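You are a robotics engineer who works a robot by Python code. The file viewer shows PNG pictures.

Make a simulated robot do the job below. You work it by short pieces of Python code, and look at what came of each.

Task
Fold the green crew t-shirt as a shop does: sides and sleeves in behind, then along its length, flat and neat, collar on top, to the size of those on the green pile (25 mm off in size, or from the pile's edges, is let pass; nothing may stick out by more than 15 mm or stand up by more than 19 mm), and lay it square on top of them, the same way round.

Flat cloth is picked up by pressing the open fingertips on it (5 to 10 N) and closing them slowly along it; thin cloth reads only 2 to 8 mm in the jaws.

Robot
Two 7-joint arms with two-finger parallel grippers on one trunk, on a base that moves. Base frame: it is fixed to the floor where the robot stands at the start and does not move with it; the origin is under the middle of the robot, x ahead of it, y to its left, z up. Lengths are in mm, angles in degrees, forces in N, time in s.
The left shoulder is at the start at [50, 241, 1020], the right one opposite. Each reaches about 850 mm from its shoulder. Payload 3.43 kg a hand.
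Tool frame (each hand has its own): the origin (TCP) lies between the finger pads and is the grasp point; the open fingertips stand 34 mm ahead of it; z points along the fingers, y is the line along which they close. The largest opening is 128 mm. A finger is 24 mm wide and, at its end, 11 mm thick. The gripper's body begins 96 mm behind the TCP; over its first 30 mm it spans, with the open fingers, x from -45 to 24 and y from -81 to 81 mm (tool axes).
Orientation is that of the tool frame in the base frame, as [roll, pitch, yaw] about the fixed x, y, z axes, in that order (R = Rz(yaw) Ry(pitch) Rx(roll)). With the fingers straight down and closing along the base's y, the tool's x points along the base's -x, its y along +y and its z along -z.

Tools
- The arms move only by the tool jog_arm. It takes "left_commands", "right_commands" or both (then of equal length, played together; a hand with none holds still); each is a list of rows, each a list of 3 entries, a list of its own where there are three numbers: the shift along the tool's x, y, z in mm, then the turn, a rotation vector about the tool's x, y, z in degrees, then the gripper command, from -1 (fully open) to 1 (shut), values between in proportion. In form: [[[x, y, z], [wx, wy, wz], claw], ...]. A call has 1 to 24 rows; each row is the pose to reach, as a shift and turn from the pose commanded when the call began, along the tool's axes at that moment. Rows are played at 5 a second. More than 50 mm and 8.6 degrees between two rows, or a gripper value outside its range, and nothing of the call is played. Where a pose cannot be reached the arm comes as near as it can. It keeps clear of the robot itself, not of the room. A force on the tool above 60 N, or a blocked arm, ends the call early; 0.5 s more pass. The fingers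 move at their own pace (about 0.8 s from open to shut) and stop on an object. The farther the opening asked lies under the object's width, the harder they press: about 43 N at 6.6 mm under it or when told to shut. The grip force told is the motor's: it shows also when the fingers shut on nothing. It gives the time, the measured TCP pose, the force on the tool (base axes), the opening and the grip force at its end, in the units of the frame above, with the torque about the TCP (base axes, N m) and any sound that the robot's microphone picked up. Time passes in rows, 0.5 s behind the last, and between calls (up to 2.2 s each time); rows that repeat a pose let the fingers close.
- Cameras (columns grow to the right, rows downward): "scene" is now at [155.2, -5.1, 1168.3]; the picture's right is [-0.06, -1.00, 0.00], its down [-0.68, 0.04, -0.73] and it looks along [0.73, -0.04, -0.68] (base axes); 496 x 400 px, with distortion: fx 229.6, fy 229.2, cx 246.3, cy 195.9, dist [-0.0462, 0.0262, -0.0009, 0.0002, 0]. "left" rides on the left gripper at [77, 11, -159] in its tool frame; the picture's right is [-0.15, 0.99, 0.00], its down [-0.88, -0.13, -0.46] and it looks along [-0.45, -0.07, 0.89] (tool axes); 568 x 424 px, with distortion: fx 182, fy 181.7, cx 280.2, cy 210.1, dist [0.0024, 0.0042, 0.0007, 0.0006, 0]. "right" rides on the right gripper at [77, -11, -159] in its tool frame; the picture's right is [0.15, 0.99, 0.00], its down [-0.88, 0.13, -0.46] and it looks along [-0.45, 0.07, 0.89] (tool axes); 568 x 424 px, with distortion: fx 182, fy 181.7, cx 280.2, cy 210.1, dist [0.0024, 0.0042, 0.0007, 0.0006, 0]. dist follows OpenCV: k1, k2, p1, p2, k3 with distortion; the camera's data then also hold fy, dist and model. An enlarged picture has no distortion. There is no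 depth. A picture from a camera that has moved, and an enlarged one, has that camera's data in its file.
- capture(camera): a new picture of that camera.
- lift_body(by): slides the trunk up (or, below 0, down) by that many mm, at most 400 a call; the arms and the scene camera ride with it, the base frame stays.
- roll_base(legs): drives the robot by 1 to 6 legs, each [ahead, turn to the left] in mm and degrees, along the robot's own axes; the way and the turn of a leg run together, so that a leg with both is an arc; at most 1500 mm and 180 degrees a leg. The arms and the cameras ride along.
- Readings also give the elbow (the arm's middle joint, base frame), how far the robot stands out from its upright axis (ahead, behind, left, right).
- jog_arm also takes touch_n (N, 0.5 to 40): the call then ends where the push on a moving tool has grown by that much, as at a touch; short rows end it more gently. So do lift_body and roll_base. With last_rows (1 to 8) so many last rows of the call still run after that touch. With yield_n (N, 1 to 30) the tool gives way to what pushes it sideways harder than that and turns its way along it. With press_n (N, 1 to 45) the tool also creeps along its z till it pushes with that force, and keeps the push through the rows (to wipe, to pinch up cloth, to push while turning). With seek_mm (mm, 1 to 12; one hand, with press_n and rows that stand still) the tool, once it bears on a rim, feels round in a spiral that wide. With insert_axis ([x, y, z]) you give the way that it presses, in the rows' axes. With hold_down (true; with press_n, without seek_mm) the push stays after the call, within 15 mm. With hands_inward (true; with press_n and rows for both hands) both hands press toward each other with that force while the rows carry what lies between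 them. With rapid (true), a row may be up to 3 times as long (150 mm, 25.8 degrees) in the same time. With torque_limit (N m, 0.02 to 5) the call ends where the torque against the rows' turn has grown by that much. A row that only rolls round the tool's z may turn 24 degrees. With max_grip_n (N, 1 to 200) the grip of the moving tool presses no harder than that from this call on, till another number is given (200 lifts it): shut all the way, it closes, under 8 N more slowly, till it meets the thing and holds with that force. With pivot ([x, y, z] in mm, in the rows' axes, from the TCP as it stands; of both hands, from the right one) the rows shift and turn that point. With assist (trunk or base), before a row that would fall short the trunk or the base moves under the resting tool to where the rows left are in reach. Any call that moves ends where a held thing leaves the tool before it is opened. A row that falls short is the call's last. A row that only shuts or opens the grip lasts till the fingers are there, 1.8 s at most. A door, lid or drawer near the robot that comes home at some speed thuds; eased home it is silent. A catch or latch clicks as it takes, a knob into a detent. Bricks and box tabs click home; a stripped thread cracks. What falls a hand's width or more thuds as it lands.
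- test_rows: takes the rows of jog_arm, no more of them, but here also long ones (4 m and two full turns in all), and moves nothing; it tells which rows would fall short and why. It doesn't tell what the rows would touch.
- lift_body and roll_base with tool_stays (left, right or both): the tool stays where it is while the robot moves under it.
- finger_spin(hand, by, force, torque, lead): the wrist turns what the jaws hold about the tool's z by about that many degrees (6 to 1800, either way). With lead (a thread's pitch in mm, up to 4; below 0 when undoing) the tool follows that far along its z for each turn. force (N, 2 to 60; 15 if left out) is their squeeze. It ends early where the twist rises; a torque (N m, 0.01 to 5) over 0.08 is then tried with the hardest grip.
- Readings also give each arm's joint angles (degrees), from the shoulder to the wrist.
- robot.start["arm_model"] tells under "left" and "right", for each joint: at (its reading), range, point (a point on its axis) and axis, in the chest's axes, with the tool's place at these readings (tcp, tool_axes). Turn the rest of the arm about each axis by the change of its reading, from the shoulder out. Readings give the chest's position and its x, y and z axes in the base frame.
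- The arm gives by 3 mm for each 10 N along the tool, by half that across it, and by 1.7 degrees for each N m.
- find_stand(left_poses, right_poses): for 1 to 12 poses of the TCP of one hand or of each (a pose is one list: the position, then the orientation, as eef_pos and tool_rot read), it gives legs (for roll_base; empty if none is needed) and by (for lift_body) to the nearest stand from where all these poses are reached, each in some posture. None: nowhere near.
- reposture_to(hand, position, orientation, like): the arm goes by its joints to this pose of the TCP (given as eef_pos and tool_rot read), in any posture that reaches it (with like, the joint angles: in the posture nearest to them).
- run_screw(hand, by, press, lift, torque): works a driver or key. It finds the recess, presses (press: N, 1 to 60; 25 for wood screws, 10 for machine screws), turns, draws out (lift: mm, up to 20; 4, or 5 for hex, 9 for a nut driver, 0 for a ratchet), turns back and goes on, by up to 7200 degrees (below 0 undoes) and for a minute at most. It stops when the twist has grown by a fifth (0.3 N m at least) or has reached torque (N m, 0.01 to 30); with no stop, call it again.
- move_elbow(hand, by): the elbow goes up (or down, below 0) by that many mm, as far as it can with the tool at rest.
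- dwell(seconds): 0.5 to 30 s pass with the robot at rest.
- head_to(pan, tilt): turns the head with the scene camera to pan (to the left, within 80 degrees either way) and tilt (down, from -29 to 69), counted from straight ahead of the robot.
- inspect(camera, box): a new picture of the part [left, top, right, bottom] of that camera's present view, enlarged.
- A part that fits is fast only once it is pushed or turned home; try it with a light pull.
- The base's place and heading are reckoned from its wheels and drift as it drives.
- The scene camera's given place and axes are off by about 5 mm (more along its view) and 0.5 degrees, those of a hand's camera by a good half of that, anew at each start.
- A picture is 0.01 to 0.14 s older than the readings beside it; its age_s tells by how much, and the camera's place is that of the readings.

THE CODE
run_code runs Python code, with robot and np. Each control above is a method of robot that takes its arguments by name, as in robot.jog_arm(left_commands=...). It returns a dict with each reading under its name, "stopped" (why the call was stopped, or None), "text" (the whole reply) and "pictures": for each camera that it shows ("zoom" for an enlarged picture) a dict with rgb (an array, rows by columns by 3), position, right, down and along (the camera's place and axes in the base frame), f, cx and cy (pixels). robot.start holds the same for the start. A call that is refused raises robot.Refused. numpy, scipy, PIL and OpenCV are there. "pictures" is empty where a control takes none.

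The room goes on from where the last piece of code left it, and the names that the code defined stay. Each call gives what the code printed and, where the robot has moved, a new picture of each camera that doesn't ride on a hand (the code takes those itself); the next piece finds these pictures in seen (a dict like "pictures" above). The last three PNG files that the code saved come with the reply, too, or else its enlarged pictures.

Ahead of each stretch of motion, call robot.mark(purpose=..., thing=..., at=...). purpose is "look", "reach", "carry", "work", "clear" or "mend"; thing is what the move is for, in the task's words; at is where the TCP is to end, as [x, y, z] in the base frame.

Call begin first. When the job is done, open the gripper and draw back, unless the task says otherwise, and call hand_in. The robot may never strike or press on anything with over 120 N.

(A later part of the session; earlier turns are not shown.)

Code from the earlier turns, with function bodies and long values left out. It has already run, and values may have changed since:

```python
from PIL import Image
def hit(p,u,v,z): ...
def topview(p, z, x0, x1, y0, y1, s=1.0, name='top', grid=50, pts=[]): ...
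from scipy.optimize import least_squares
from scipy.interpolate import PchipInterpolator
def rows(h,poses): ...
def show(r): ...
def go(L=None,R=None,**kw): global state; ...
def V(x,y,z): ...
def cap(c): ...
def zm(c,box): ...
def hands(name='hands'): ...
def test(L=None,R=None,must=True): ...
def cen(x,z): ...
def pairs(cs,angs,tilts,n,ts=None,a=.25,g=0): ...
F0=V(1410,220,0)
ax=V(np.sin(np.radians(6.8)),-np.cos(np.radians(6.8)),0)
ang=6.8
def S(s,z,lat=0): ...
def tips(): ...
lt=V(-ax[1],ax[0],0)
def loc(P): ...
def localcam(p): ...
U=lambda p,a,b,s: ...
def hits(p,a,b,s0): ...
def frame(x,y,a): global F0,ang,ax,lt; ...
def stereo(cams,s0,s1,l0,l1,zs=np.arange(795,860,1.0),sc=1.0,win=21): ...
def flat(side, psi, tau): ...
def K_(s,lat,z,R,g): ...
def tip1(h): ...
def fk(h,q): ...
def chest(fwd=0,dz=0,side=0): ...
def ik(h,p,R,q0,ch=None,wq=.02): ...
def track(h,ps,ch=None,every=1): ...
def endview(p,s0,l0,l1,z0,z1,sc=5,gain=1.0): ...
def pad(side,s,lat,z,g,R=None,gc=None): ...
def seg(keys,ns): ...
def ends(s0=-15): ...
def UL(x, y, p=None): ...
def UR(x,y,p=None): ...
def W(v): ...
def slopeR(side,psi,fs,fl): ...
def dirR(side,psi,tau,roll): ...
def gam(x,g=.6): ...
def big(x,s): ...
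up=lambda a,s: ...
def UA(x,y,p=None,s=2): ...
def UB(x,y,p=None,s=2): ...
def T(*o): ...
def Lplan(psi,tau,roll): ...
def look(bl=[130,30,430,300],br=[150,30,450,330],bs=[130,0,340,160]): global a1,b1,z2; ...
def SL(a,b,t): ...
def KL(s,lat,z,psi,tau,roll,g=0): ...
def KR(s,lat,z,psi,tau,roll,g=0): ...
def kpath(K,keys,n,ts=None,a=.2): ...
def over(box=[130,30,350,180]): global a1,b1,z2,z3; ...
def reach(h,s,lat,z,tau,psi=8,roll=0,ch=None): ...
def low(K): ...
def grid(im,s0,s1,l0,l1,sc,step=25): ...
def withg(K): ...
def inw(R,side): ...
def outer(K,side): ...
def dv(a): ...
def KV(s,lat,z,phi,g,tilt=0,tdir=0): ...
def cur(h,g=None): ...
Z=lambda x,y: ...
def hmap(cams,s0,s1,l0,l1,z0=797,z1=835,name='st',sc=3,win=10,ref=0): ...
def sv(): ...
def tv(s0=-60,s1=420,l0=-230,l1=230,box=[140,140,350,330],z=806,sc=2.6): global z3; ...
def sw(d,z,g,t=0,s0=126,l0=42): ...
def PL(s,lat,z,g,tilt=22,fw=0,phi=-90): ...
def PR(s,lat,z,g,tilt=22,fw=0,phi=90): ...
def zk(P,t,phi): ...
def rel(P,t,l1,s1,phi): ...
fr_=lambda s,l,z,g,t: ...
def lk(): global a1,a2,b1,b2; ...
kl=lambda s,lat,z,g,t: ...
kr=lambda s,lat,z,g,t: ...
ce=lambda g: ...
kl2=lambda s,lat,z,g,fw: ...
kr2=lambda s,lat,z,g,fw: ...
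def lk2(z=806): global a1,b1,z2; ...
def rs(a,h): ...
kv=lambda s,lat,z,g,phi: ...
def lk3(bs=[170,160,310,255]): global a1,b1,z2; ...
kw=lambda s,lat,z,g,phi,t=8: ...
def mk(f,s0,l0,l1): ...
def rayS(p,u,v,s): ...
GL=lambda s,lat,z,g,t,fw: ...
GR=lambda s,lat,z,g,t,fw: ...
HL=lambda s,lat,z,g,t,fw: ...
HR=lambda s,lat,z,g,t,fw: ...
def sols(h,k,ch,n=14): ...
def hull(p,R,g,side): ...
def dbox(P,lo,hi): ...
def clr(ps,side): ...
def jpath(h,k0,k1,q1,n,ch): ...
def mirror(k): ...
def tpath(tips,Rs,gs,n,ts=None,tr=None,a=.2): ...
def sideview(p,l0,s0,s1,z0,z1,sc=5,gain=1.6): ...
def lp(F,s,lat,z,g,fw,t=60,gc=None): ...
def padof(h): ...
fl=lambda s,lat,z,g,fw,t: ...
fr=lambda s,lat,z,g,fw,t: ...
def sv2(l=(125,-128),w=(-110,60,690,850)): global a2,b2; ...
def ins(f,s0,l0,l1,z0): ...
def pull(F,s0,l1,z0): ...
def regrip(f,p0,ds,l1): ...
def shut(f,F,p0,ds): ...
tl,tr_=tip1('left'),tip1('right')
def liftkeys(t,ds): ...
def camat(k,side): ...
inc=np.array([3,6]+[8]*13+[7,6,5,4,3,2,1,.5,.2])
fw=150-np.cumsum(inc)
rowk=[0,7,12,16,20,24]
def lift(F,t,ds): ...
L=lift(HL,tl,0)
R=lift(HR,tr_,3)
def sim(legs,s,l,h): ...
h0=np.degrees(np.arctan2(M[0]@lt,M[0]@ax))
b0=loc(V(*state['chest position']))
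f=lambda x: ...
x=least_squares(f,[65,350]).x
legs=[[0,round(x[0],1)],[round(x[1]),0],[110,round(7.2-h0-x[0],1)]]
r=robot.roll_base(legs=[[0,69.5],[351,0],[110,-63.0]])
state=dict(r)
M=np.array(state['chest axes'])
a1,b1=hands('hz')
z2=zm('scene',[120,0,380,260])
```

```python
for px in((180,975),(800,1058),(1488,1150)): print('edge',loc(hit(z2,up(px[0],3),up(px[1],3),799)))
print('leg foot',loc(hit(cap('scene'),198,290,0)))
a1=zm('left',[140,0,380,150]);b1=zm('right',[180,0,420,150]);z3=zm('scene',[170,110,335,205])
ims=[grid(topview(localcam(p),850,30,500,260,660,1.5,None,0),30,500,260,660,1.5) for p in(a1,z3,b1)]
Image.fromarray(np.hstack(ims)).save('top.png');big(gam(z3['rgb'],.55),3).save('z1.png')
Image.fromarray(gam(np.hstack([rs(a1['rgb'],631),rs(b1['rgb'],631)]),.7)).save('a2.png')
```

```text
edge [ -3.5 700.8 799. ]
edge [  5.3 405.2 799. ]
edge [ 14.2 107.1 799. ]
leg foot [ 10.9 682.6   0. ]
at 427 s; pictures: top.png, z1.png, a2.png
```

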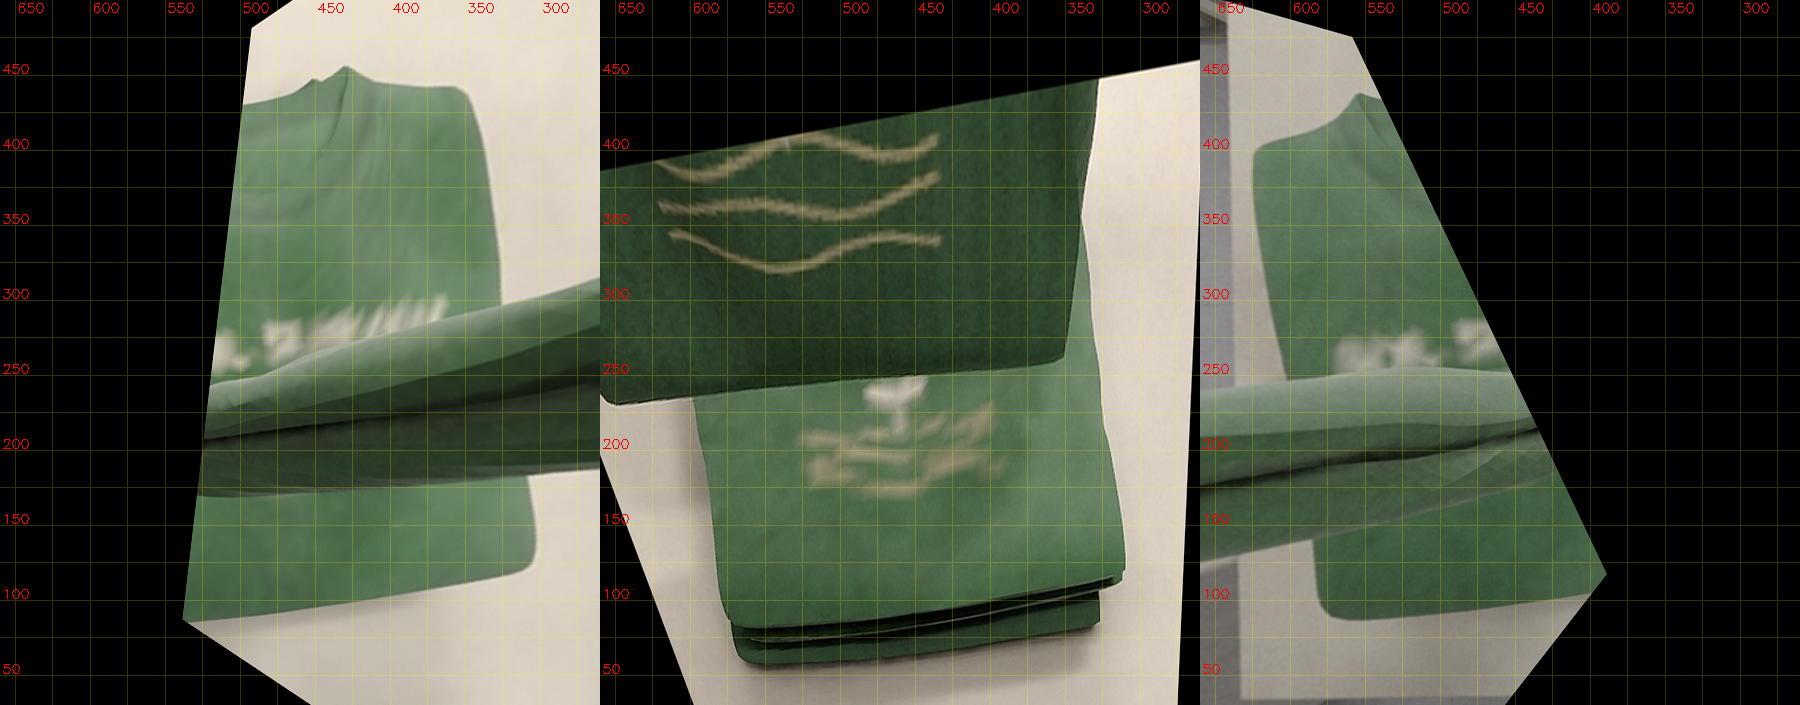

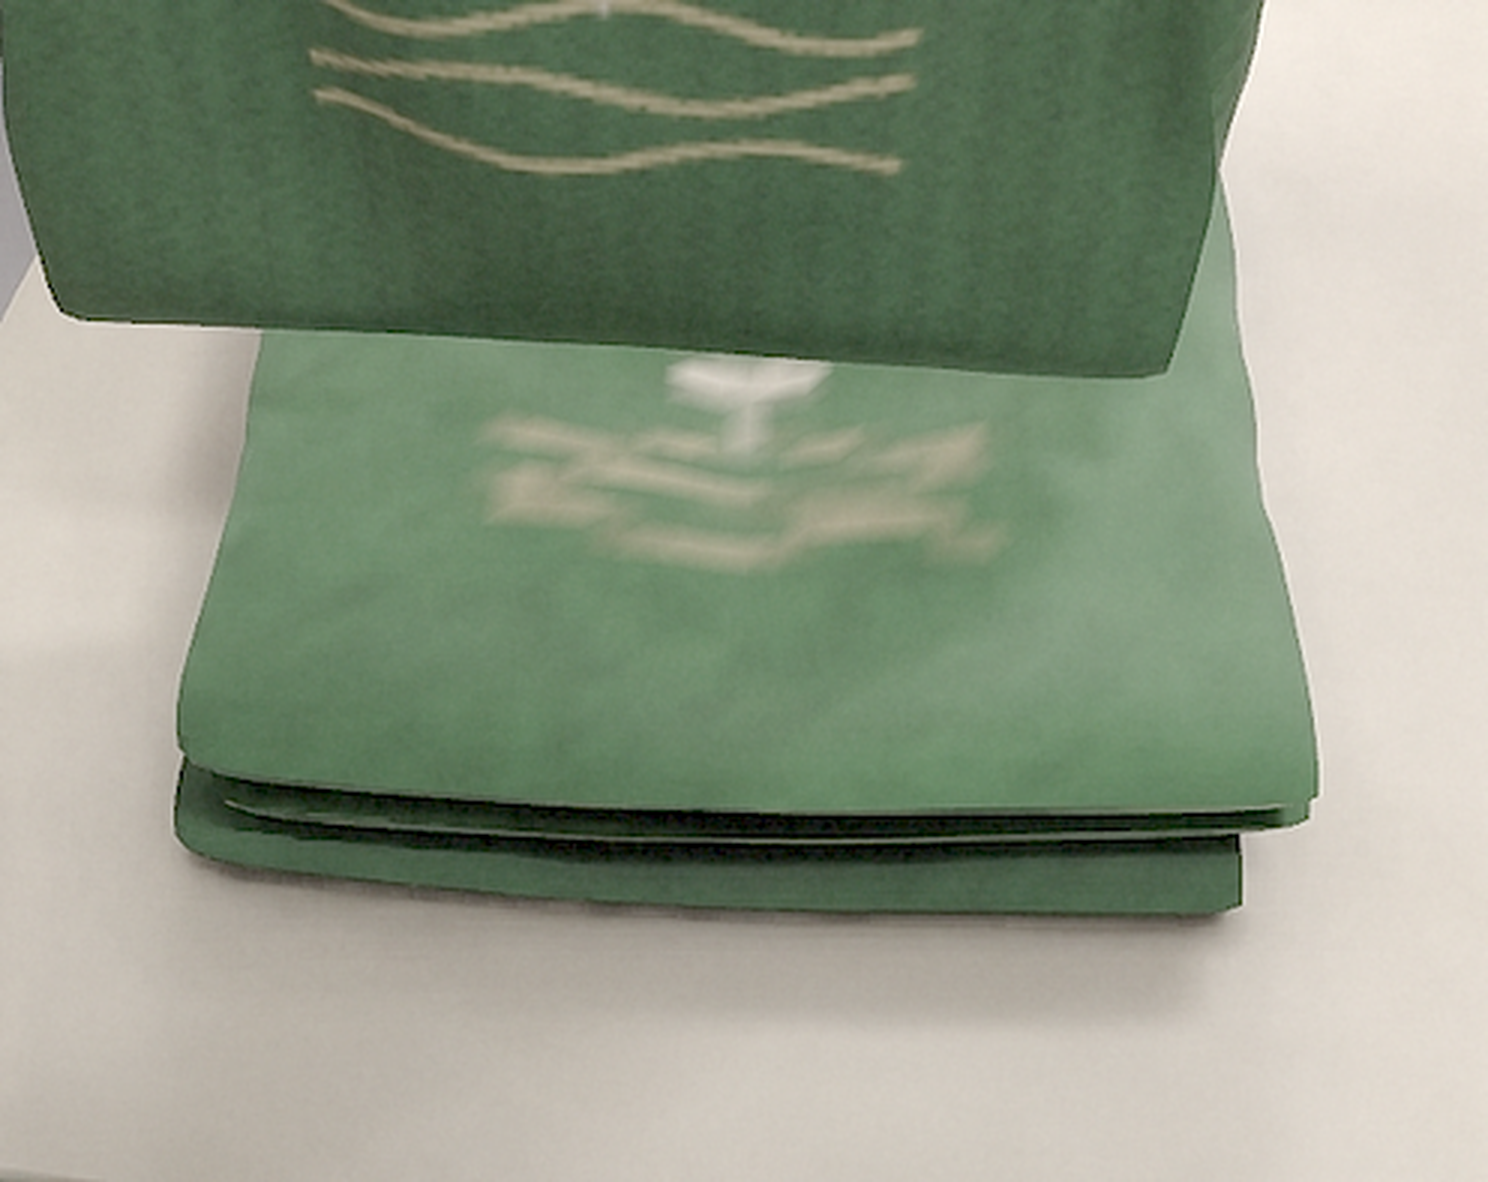

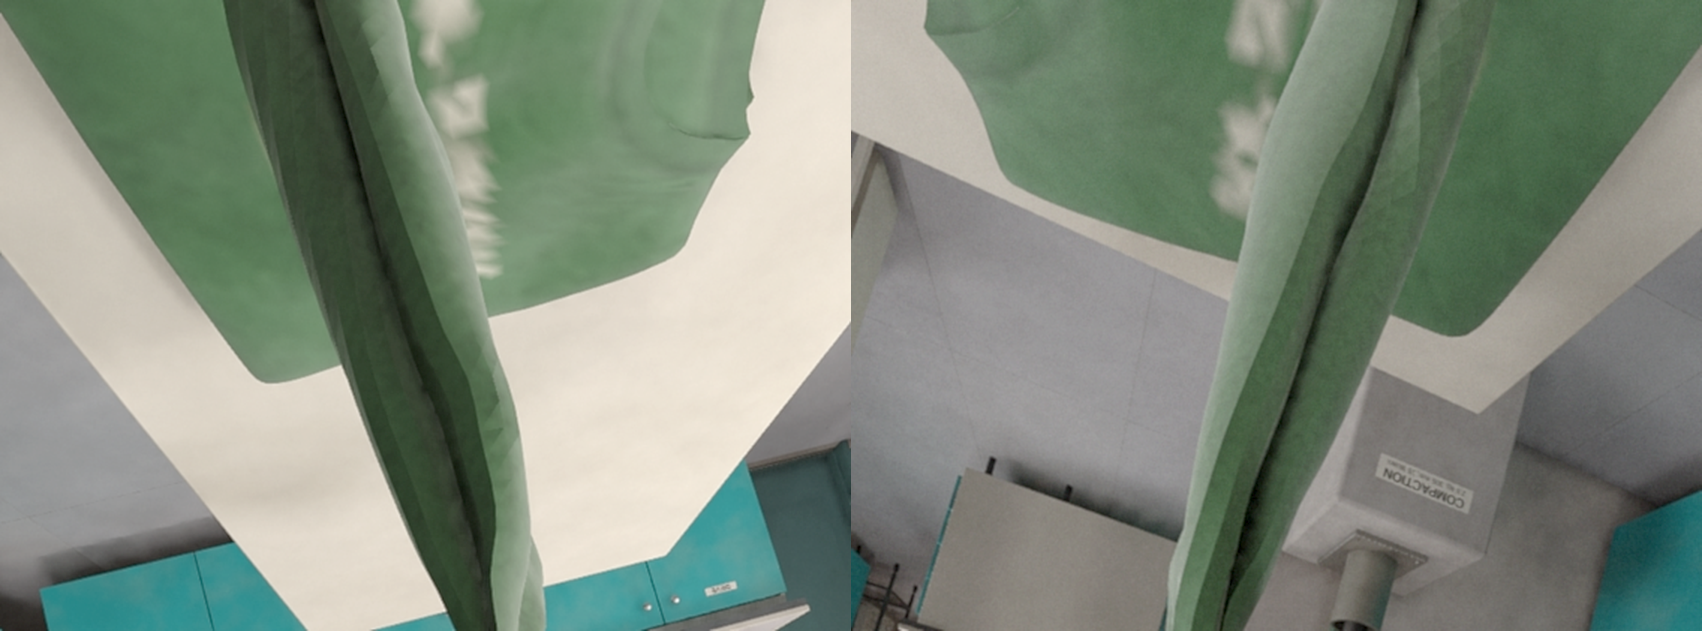

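```python
O=S(97,0,445);old=(F0.copy(),ang)
robot.mark(purpose='carry',thing='folded green t-shirt',at=[float(x) for x in S(320,1185,565)])
r=robot.roll_base(legs=[[107,-2.3]]);state=dict(r);show(r)
frame(O[0],O[1],1.4+7.7)
M=np.array(state['chest axes']);print(loc(V(*state['chest position'])),np.degrees(np.arctan2(M[0]@lt,M[0]@ax)),tip1('left'),tip1('right'))
a1=zm('left',[80,0,380,170]);b1=zm('right',[180,0,480,170]);z3=zm('scene',[150,100,350,260])
ims=[grid(topview(localcam(p),850,-60,400,-190,190,1.55,None,0),-60,400,-190,190,1.55) for p in(a1,z3,b1)]
Image.fromarray(np.hstack(ims)).save('top.png');big(gam(z3['rgb'],.55),3).save('z1.png')
```

```text
t 428.8 stopped None
left [1581.5, 16.8, 1184.3] [163.8, 58.7, -5.8] F [-1.7, 3.7, 1.0] open 7.7 16.4 q [130.1, 35.7, -123.8, 62.4, -2.8, 74.5, 99.6] elb [1816.0, 357.0, 1249.0]
right [1346.0, -22.3, 1184.2] [-164.0, 58.8, -157.6] F [-1.4, 0.3, 0.0] open 7.3 19.3 q [129.7, 36.2, -121.9, 64.0, -4.8, 72.1, 101.9] elb [1008.0, 228.0, 1248.0]
{'trunk travel left (down, up)': [-261.0, 140.0], 'robot x, y, heading': [1370.3, 548.1, -81.1], 'stands out': [620.0, 280.0, 480.0, 480.0], 'chest position': [1372.4, 546.0, 1089.6], 'head pan, tilt': [-0.1, 54.9], 'stops so far': 1}
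[-330.3   -2.6 1089.6] -0.00881782532440443 [ 227.3   90.7 1167.3] [ 229.4  -89.2 1167.3]
at 429 s; pictures: scene, top.png, z1.png
```

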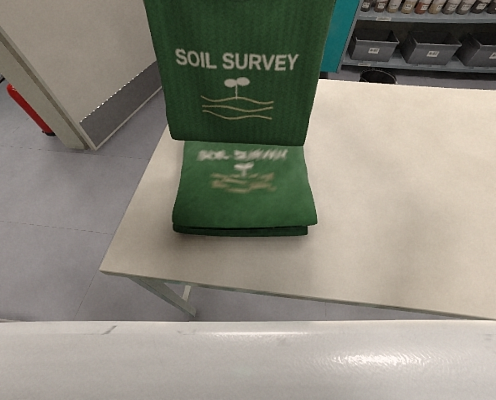

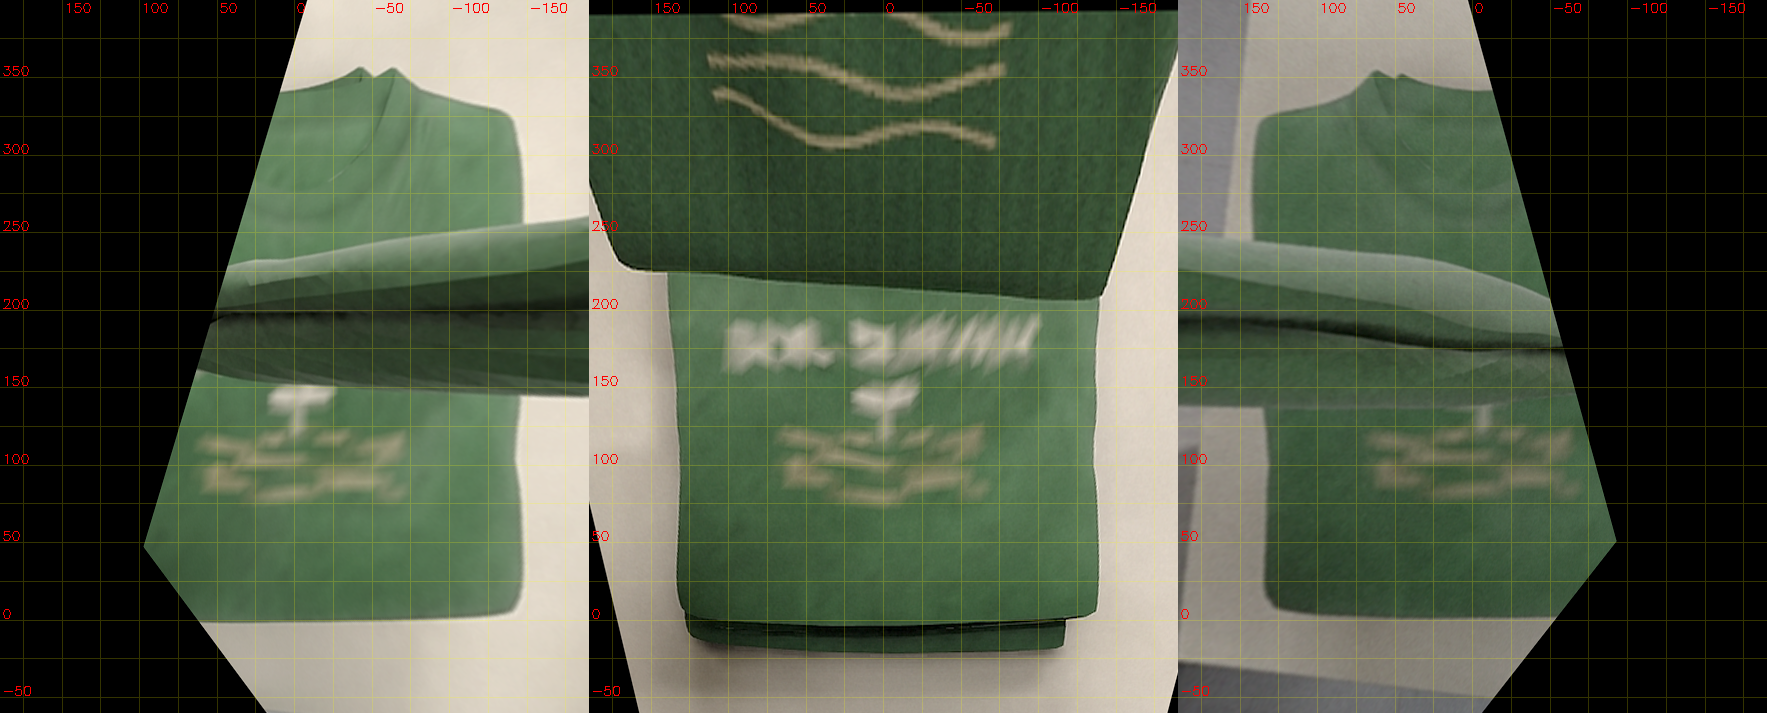

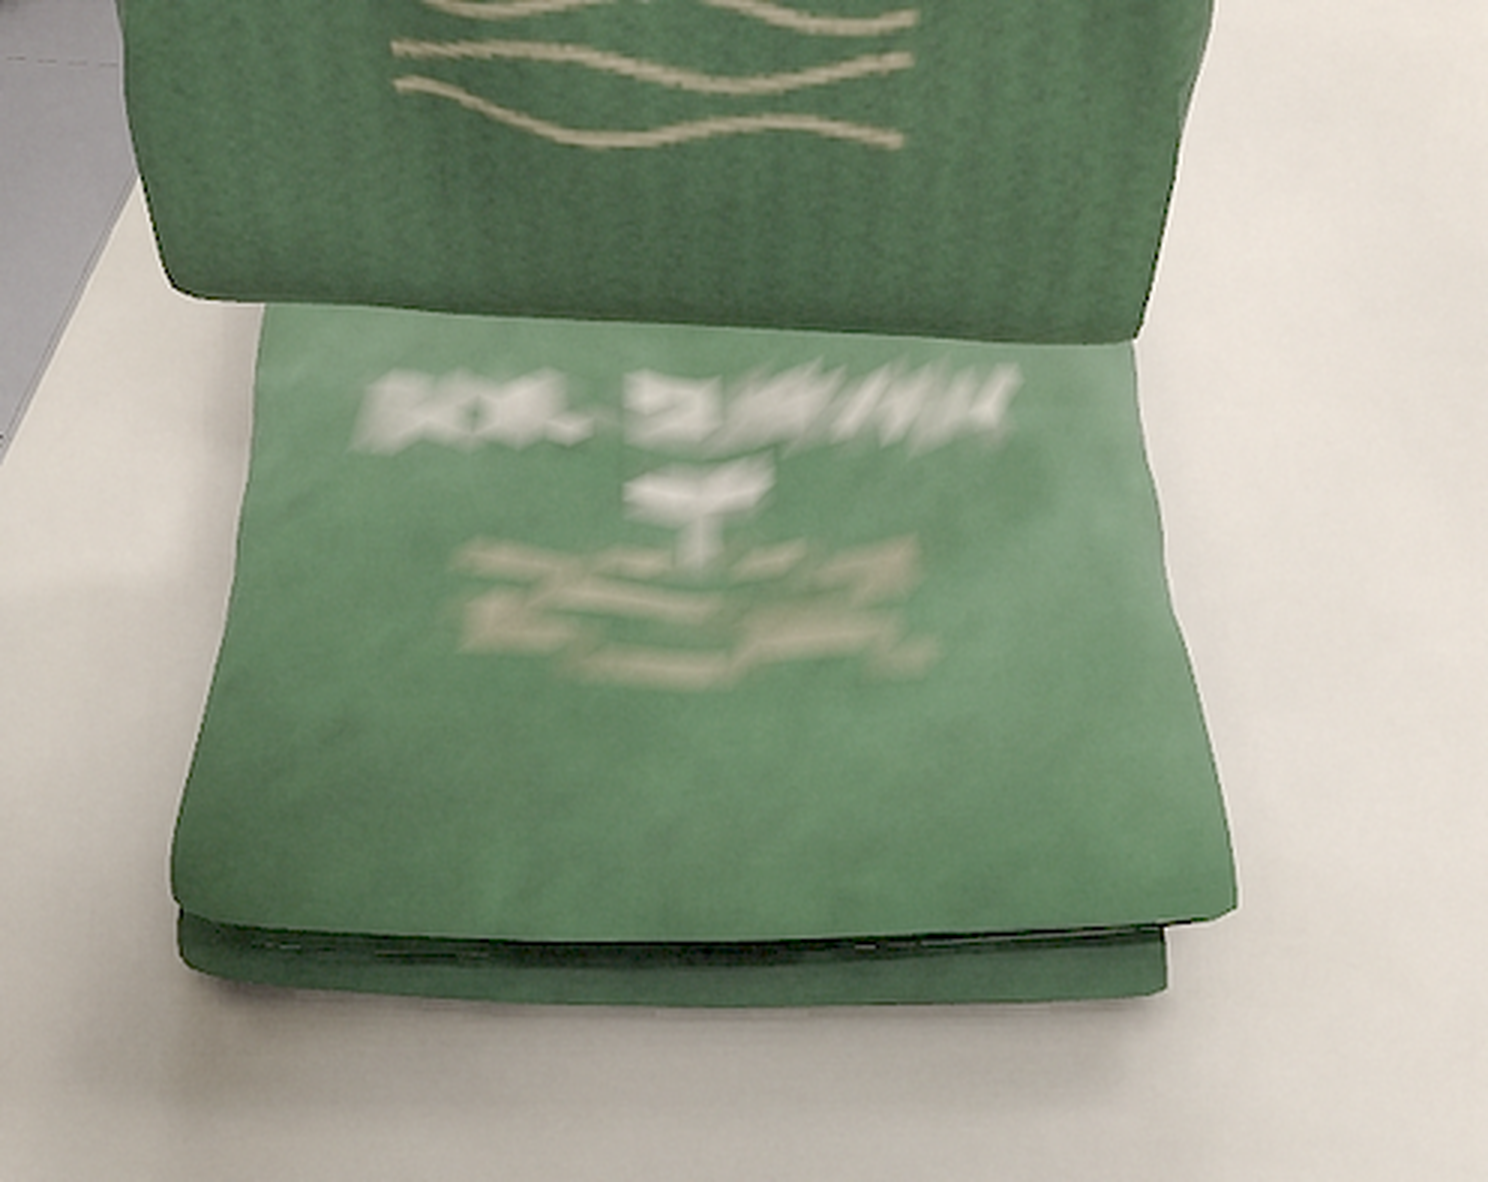

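```python
import inspect as _ins
import dis
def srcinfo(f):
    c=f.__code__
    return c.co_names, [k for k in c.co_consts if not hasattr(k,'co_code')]
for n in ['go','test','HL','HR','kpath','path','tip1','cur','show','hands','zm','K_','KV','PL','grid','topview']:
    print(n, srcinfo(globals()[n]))
print(tip1('left'),tip1('right'))
print(HL(227,90.7,1167,0,60,8.3))
print(cur('left'))
p=cap('scene')
from PIL import Image
Image.fromarray(big(p['rgb'],2) if not isinstance(big(p['rgb'],2),Image.Image) else np.array(big(p['rgb'],2))).save('c3_scene0.png')
hands('c3_hands0')
```

```text
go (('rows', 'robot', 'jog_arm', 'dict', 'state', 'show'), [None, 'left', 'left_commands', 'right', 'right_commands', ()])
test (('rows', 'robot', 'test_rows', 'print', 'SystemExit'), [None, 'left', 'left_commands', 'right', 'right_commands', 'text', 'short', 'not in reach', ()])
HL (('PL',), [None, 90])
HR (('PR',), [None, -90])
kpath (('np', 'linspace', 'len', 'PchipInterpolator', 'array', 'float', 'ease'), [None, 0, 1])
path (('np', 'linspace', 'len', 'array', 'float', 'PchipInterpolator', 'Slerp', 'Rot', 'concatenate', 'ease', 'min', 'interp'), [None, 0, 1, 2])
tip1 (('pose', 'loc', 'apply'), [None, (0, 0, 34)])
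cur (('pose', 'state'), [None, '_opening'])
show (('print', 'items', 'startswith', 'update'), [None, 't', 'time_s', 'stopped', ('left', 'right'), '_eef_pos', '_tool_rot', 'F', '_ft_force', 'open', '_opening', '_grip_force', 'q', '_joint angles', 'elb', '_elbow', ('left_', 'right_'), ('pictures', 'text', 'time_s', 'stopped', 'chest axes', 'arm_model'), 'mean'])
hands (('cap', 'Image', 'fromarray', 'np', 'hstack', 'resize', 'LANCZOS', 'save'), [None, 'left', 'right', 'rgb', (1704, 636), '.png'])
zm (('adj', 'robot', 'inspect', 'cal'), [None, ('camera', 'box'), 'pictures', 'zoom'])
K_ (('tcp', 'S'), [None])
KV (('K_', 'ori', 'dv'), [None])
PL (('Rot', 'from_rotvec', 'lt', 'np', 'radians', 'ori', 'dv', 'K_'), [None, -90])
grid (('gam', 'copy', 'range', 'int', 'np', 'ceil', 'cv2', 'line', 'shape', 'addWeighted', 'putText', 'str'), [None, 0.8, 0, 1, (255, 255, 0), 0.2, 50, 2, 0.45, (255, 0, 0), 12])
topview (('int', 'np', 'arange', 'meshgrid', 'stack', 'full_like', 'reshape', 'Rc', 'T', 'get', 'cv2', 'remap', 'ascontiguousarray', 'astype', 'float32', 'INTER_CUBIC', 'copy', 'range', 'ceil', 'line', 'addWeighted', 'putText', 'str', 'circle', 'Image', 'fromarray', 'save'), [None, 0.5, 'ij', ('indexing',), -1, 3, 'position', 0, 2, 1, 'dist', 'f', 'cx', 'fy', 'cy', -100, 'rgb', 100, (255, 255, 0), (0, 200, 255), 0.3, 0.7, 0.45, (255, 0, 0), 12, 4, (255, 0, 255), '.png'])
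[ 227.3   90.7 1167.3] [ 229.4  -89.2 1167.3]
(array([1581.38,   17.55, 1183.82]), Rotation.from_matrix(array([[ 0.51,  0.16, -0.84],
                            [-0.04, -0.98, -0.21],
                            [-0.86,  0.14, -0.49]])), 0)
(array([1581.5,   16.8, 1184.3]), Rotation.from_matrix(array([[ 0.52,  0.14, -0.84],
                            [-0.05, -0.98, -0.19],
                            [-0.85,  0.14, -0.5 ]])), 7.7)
at 432 s; pictures: c3_scene0.png, c3_hands0.png
```

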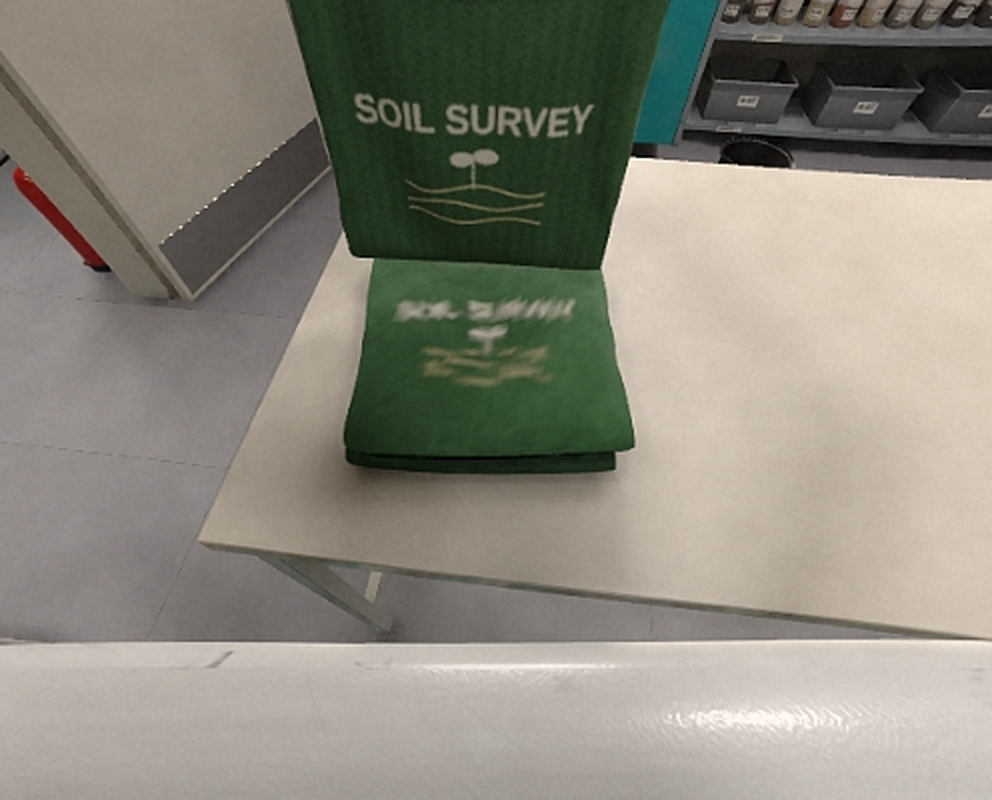

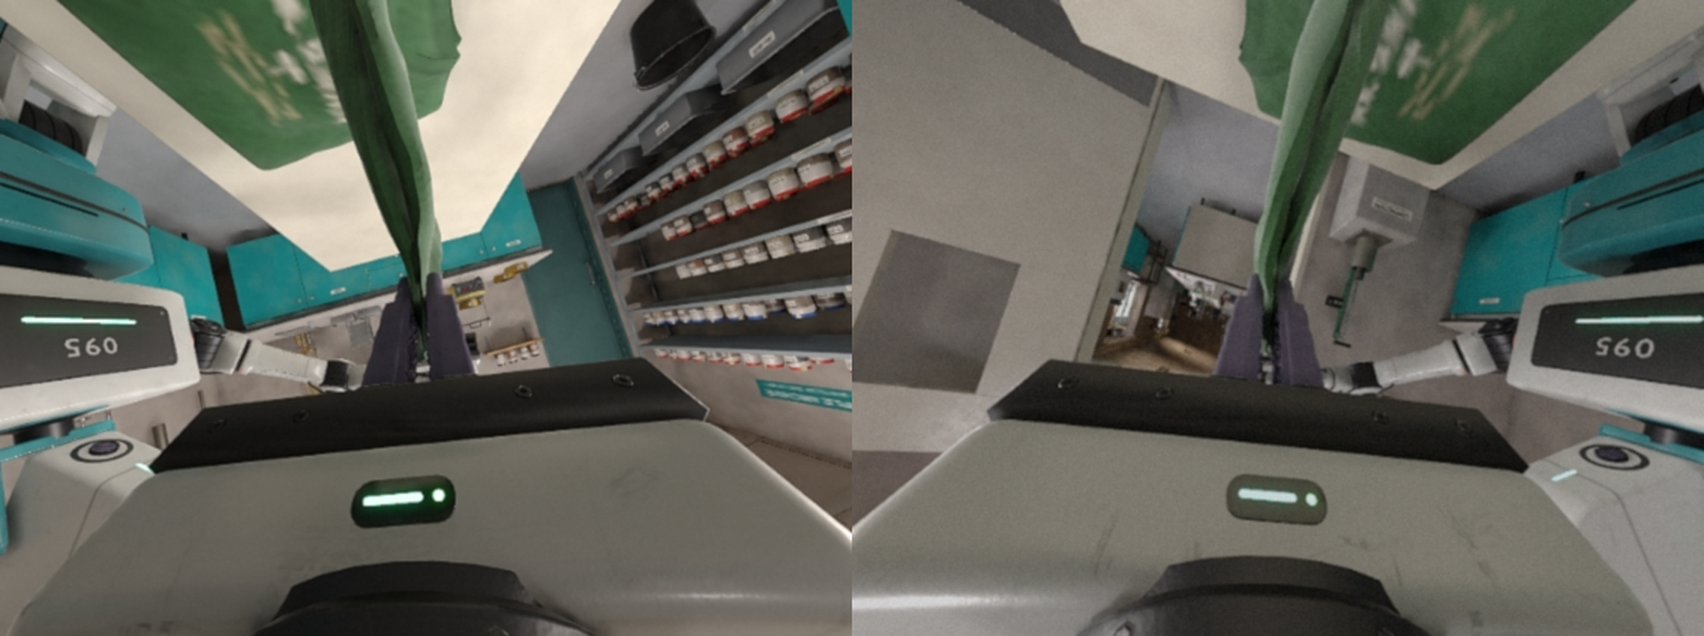

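```python
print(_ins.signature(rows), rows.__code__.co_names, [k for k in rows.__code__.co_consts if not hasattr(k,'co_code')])
kL=[(227.3,90.7,1167.3,0,60,8.3),(110,92,1162,0,61.5,4),(2,93.5,1148,0,63,0)]
kR=[(229.4,-89.2,1167.3,0,60,8.3),(110,-87.8,1167,0,58.5,4),(2,-86.3,1157,0,57,0)]
L=kpath(HL,kL,14,None,0.35); R=kpath(HR,kR,14,None,0.35)
for a,b in zip(L,R): print(np.round(loc(a[0]+a[1].apply([0,0,34]))),np.round(loc(b[0]+b[1].apply([0,0,34]))),a[2])
print(rows('left',L)[:2])
test(L,R,False)
```

```text
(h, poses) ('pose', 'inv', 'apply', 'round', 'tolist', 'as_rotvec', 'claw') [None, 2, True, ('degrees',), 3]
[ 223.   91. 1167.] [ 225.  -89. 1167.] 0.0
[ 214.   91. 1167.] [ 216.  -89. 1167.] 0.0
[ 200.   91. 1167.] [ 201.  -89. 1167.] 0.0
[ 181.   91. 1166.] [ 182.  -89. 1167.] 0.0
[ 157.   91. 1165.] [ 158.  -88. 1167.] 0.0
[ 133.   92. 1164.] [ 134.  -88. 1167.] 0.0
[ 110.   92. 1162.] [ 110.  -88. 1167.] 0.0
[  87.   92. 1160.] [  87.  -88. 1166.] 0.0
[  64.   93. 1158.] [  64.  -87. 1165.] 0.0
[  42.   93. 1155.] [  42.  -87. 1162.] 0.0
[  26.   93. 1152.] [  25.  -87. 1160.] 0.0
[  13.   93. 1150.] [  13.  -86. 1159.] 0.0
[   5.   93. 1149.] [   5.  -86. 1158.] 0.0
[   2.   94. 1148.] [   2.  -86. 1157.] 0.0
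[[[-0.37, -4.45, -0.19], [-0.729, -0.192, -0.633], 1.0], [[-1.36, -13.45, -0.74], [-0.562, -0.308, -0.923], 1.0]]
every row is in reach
at 432 s; pictures: scene
```

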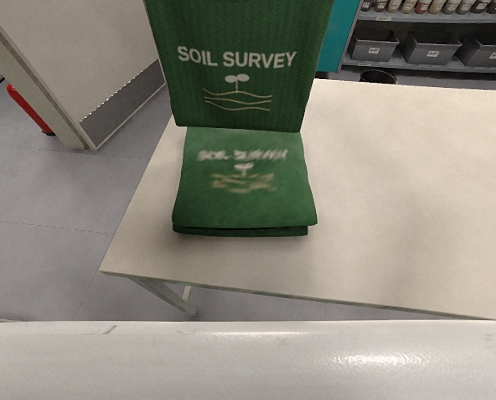

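```python
robot.mark(purpose='carry',thing='green crew t-shirt, folded, onto the green pile',at=[float(x) for x in L[-1][0]])
r=go(L,R)
p=cap('scene')
im=big(p['rgb'],2)
(im if isinstance(im,Image.Image) else Image.fromarray(im)).save('c3_scene1.png')
hands('c3_hands1')
print(tip1('left'),tip1('right'))
```

```text
t 436.4 stopped None
left [1549.1, 238.8, 1163.4] [179.5, 63.0, 8.5] F [-1.1, 2.6, 1.4] open 7.7 16.0 q [147.6, 71.7, -118.6, 118.3, -17.0, 60.3, 129.3] elb [1915.0, 512.0, 1181.0]
right [1313.4, 201.1, 1175.9] [-180.0, 57.2, -171.0] F [-0.9, -0.6, -1.0] open 7.3 19.4 q [149.3, 65.5, -116.3, 115.5, -18.5, 62.5, 134.9] elb [884.0, 334.0, 1209.9]
{"left joints allow a turn about the tool's z of": [320.0, -50.0], "right joints allow a turn about the tool's z of": [50.0, -330.0], 'trunk travel left (down, up)': [-261.0, 140.0], 'robot x, y, heading': [1370.4, 547.6, -81.1], 'stands out': [400.0, 280.0, 600.0, 580.0], 'chest position': [1372.4, 545.9, 1090.2], 'head pan, tilt': [-0.1, 54.9], 'stops so far': 1}
[   0.9   93.  1148. ] [   1.   -86.9 1157.5]
at 437 s; pictures: scene, c3_scene1.png, c3_hands1.png
```

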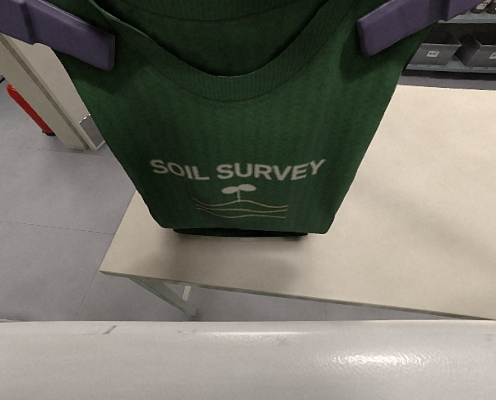

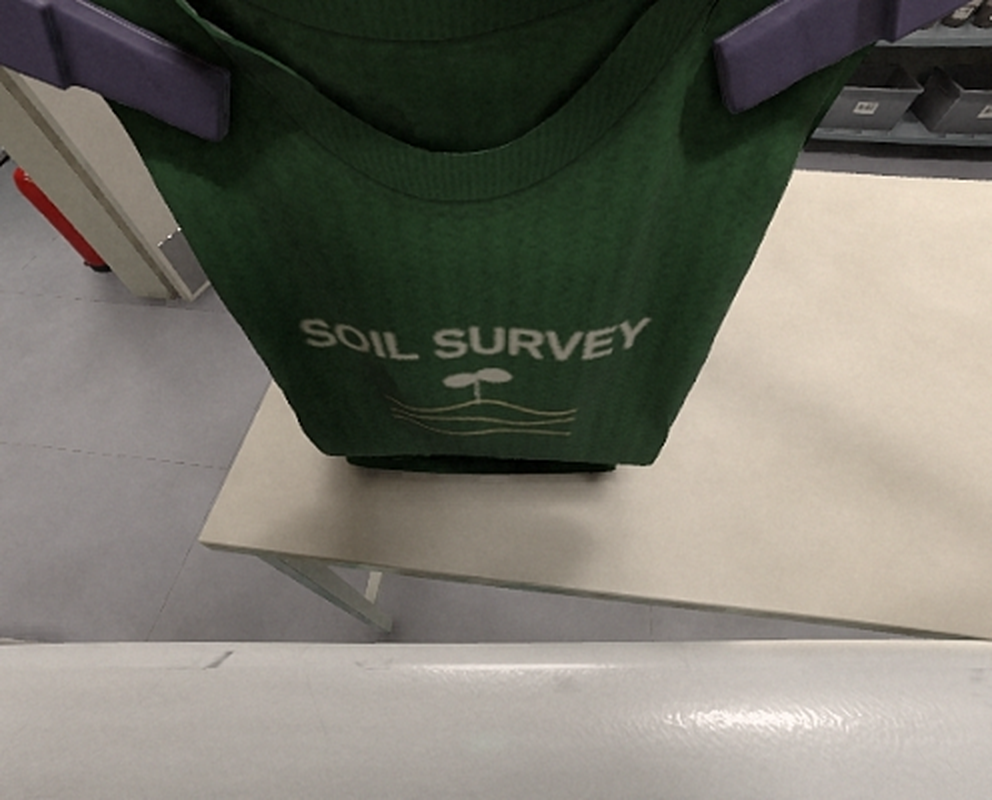

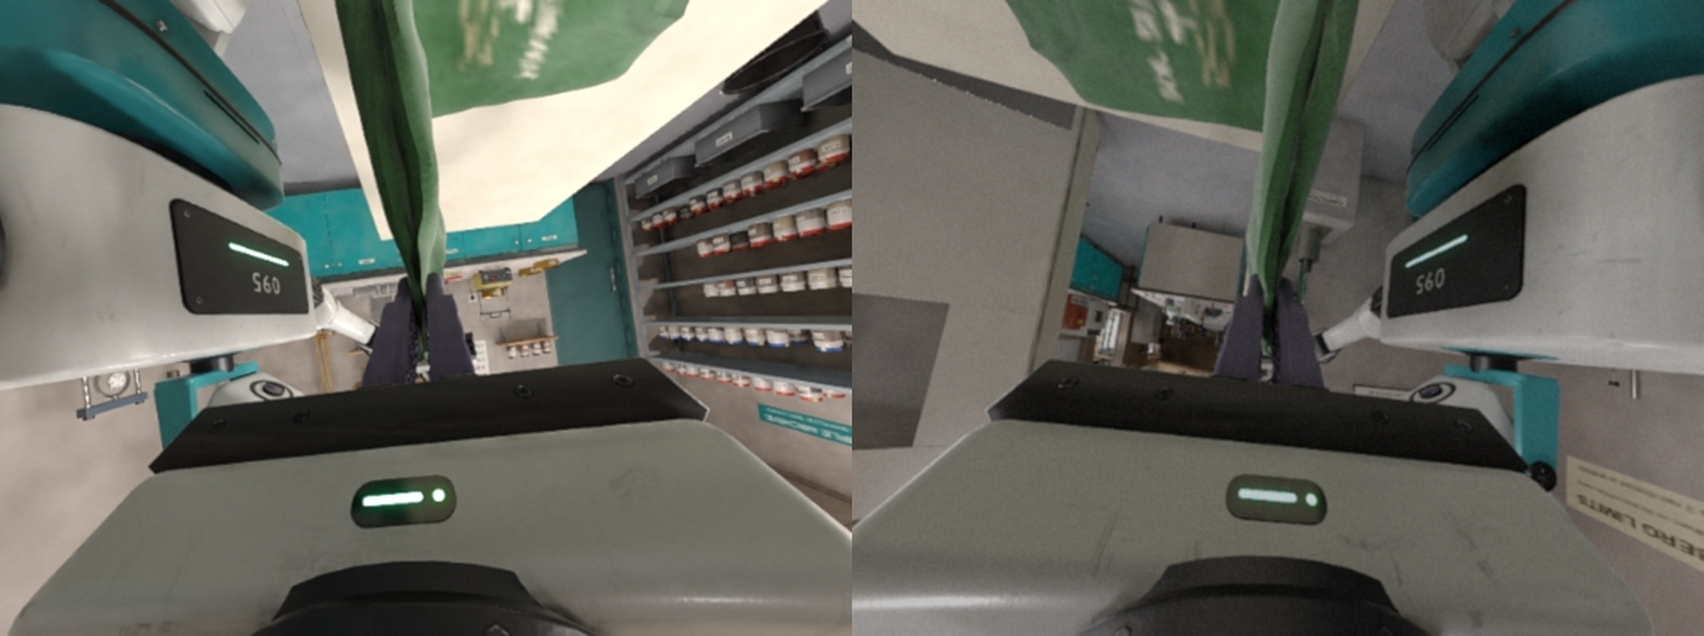

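```python
p=cap('scene')
print(loc(p['position']))
for nm,(u,v) in dict(L=(315/2,454/2),R=(655/2,463/2),M=(483/2,459/2),sprout=(477/2,385/2),neck=(470/2,152/2)).items():
    print(nm,[np.round(loc(hit(p,u,v,z))) for z in (875,885,895)], np.round(rayS(p,u,v,-12)))
z=zm('scene',[130,150,360,260])
a=gam(z['rgb'],0.6)
Image.fromarray(a).save('c3_z1.png')
```

```text
[-188.4   -3.6 1225.8]
L [array([-15., 144., 875.]), array([-20., 140., 885.]), array([-25., 136., 895.])] [-12. 147. 869.]
R [array([ -23., -143.,  875.]), array([ -28., -139.,  885.]), array([ -32., -135.,  895.])] [ -12. -152.  852.]
M [array([-19.,   2., 875.]), array([-24.,   2., 885.]), array([-29.,   2., 895.])] [-12.   2. 861.]
sprout [array([ 57.,   8., 875.]), array([ 50.,   8., 885.]), array([ 43.,   7., 895.])] [-12.   5. 974.]
neck [array([470.,  25., 875.]), array([452.,  24., 885.]), array([433.,  24., 895.])] [ -12.    4. 1132.]
at 437 s; pictures: c3_z1.png
```

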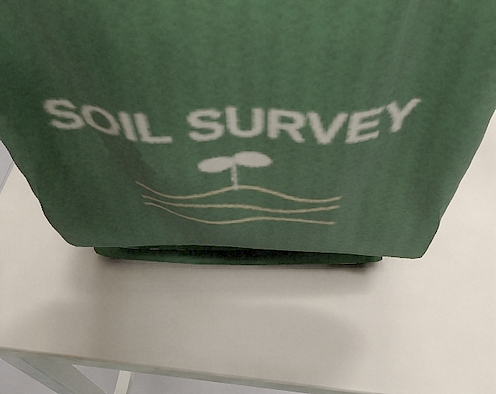

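```python
def LRk(keys):
    kL=[];kR=[]
    for s,z,fw,g in keys:
        d=4.5*np.array([np.sin(np.radians(-fw)),np.cos(np.radians(fw))])
        kL.append((s-d[0],93.5,z-d[1],g,63,fw)); kR.append((s+d[0],-86.3,z+d[1],g,57,fw))
    return kL,kR
keys=[(1,1152.7,0,0),(9,1138,-0.5,0),(36,1126,-4,0),(90,1097,-9,0),(150,1053,-15,0),(200,1004,-21,0)]
P=np.array([k[:2] for k in keys]); d=np.r_[0,np.cumsum(np.linalg.norm(np.diff(P,axis=0),axis=1))]
ts=d/d[-1]
kL,kR=LRk(keys)
L=kpath(HL,kL,16,ts,0.25); R=kpath(HR,kR,16,ts,0.25)
for a,b in zip(L,R): print(np.round(loc(a[0]+a[1].apply([0,0,34]))),np.round(loc(b[0]+b[1].apply([0,0,34]))))
test(L,R)
robot.mark(purpose='carry',thing='green crew t-shirt, folded, onto the green pile',at=[float(x) for x in L[-1][0]])
r=go(L,R)
p=cap('scene')
im=big(p['rgb'],2)
(im if isinstance(im,Image.Image) else Image.fromarray(im)).save('c3_scene2.png')
hands('c3_hands2')
print(tip1('left'),tip1('right'))
```

```text
[   2.   94. 1144.] [   2.  -86. 1153.]
[   7.   94. 1136.] [   7.  -86. 1145.]
[  17.   94. 1128.] [  18.  -86. 1138.]
[  36.   94. 1122.] [  36.  -86. 1130.]
[  53.   94. 1113.] [  54.  -86. 1122.]
[  71.   94. 1103.] [  72.  -86. 1112.]
[  88.   94. 1093.] [  90.  -86. 1102.]
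[ 105.   94. 1082.] [ 106.  -86. 1091.]
[ 121.   94. 1071.] [ 123.  -86. 1080.]
[ 137.   94. 1059.] [ 139.  -86. 1067.]
[ 152.   94. 1046.] [ 154.  -86. 1055.]
[ 167.   94. 1033.] [ 169.  -86. 1041.]
[ 180.   94. 1020.] [ 183.  -86. 1028.]
[ 190.   94. 1010.] [ 193.  -86. 1018.]
[ 196.   94. 1003.] [ 199.  -86. 1011.]
[ 198.   94. 1000.] [ 202.  -86. 1008.]
every row is in reach
t 440.6 stopped None
left [1582.6, 39.5, 1014.2] [-139.4, 56.2, 44.6] F [-2.2, 2.9, 0.1] open 7.7 16.4 q [108.8, 40.1, -120.1, 66.9, -3.1, 76.0, 108.8] elb [1840.0, 329.0, 1159.0]
right [1347.1, -3.9, 1025.5] [144.8, 51.5, 160.4] F [-2.0, 0.8, 0.6] open 7.3 19.2 q [110.2, 34.8, -118.6, 62.2, -7.5, 79.4, 113.4] elb [1021.0, 184.0, 1171.0]
{"left joints allow a turn about the tool's z of": [310.0, -70.0], "right joints allow a turn about the tool's z of": [70.0, -310.0], 'trunk travel left (down, up)': [-261.0, 140.0], 'robot x, y, heading': [1370.4, 547.6, -81.1], 'stands out': [640.0, 280.0, 500.0, 470.0], 'chest position': [1372.4, 545.8, 1088.7], 'head pan, tilt': [-0.1, 54.9], 'stops so far': 1}
[197.5  94.5 999.8] [ 201.9  -86.1 1008.2]
at 441 s; pictures: scene, c3_scene2.png, c3_hands2.png
```

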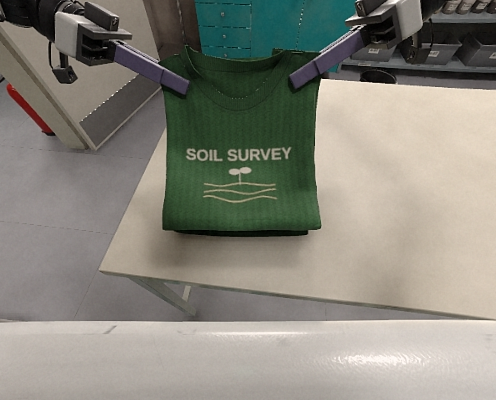

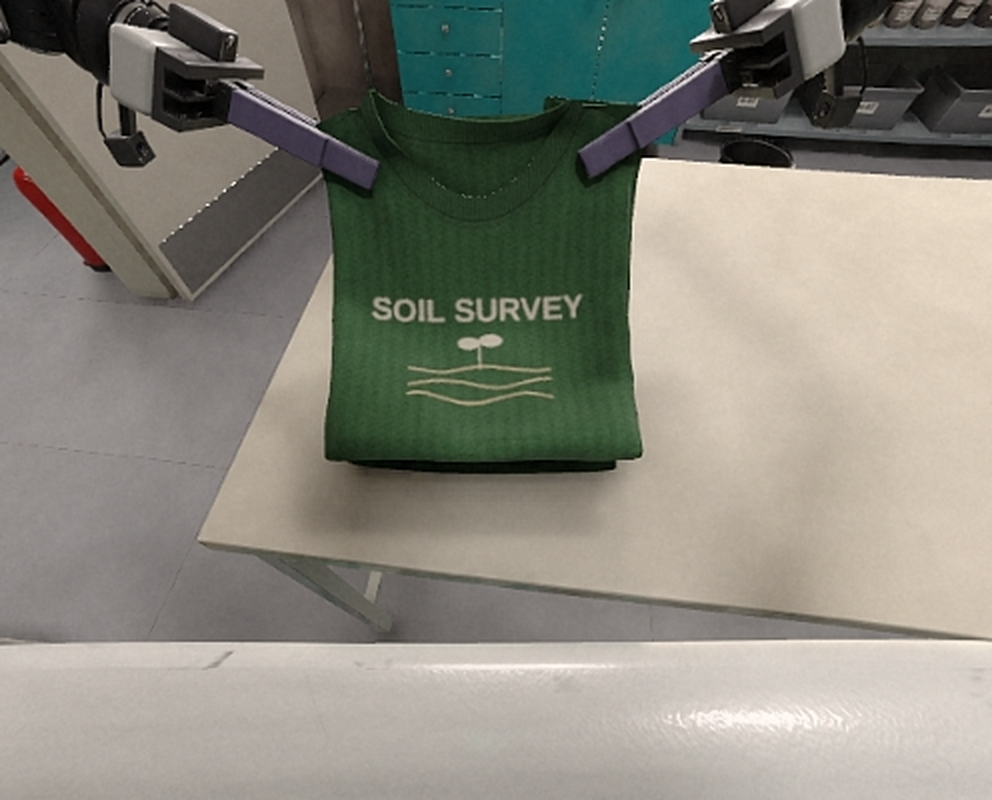

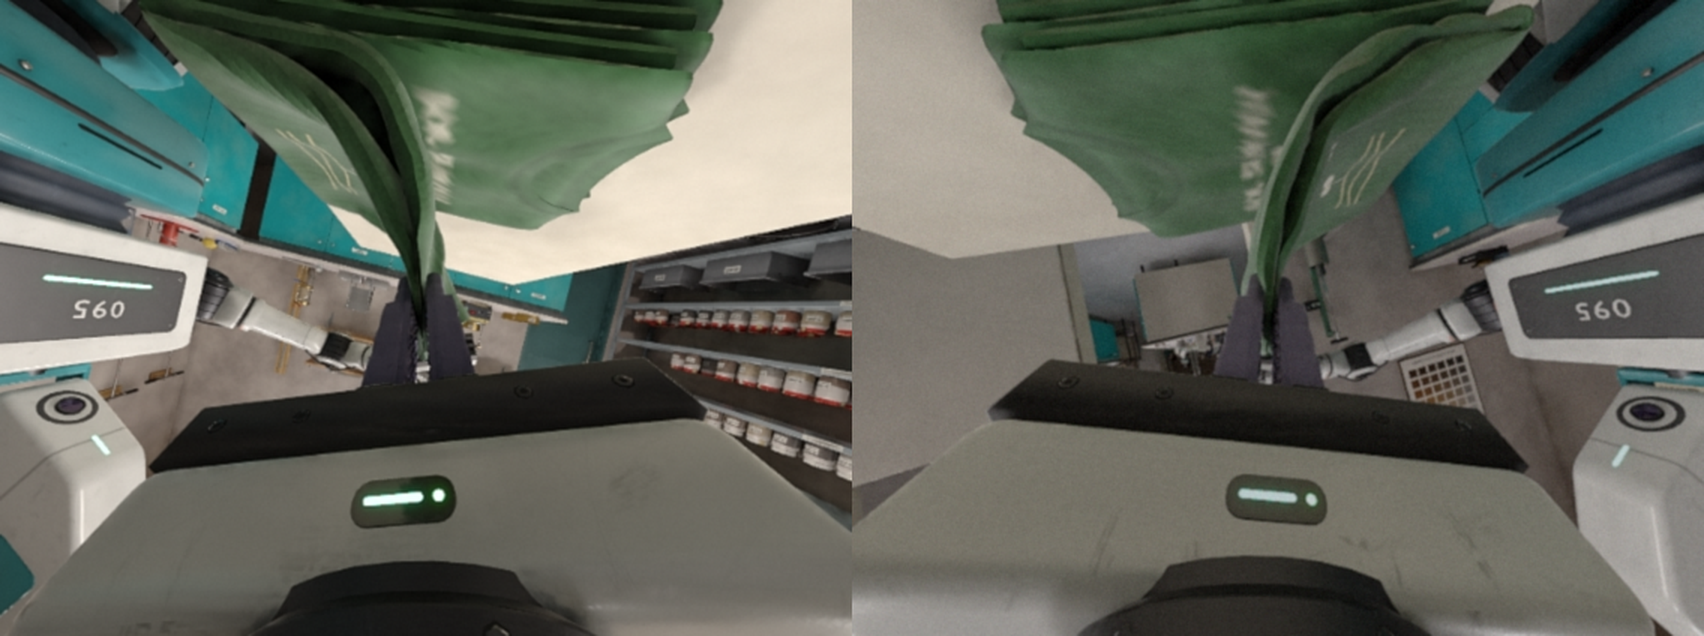

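```python
pl=cap('left'); pr=cap('right'); p=cap('scene')
print(loc(pl['position']),loc(pr['position']))
a=sideview(pl,139,-60,380,780,1020,3,1.6); b=sideview(pr,-137,-60,380,780,1020,3,1.6)
print(type(a), getattr(a,'shape',None))
Image.fromarray(np.vstack([np.array(a),np.array(b)])).save('c3_side2.png')
for nm,(u,v) in dict(L=(326/2,458/2),R=(641/2,457/2),M=(483/2,461/2)).items():
    print(nm,[np.round(loc(hit(p,u,v,z))) for z in (855,865,875)])
```

```text
[ 213.2  300.2 1014.1] [ 227.  -290.7 1042. ]
<class 'numpy.ndarray'> (720, 1320, 3)
L [array([-10., 142., 855.]), array([-14., 138., 865.]), array([-19., 134., 875.])]
R [array([  -8., -139.,  855.]), array([ -13., -135.,  865.]), array([ -18., -132.,  875.])]
M [array([-12.,   2., 855.]), array([-17.,   2., 865.]), array([-22.,   2., 875.])]
at 441 s; pictures: c3_side2.png
```

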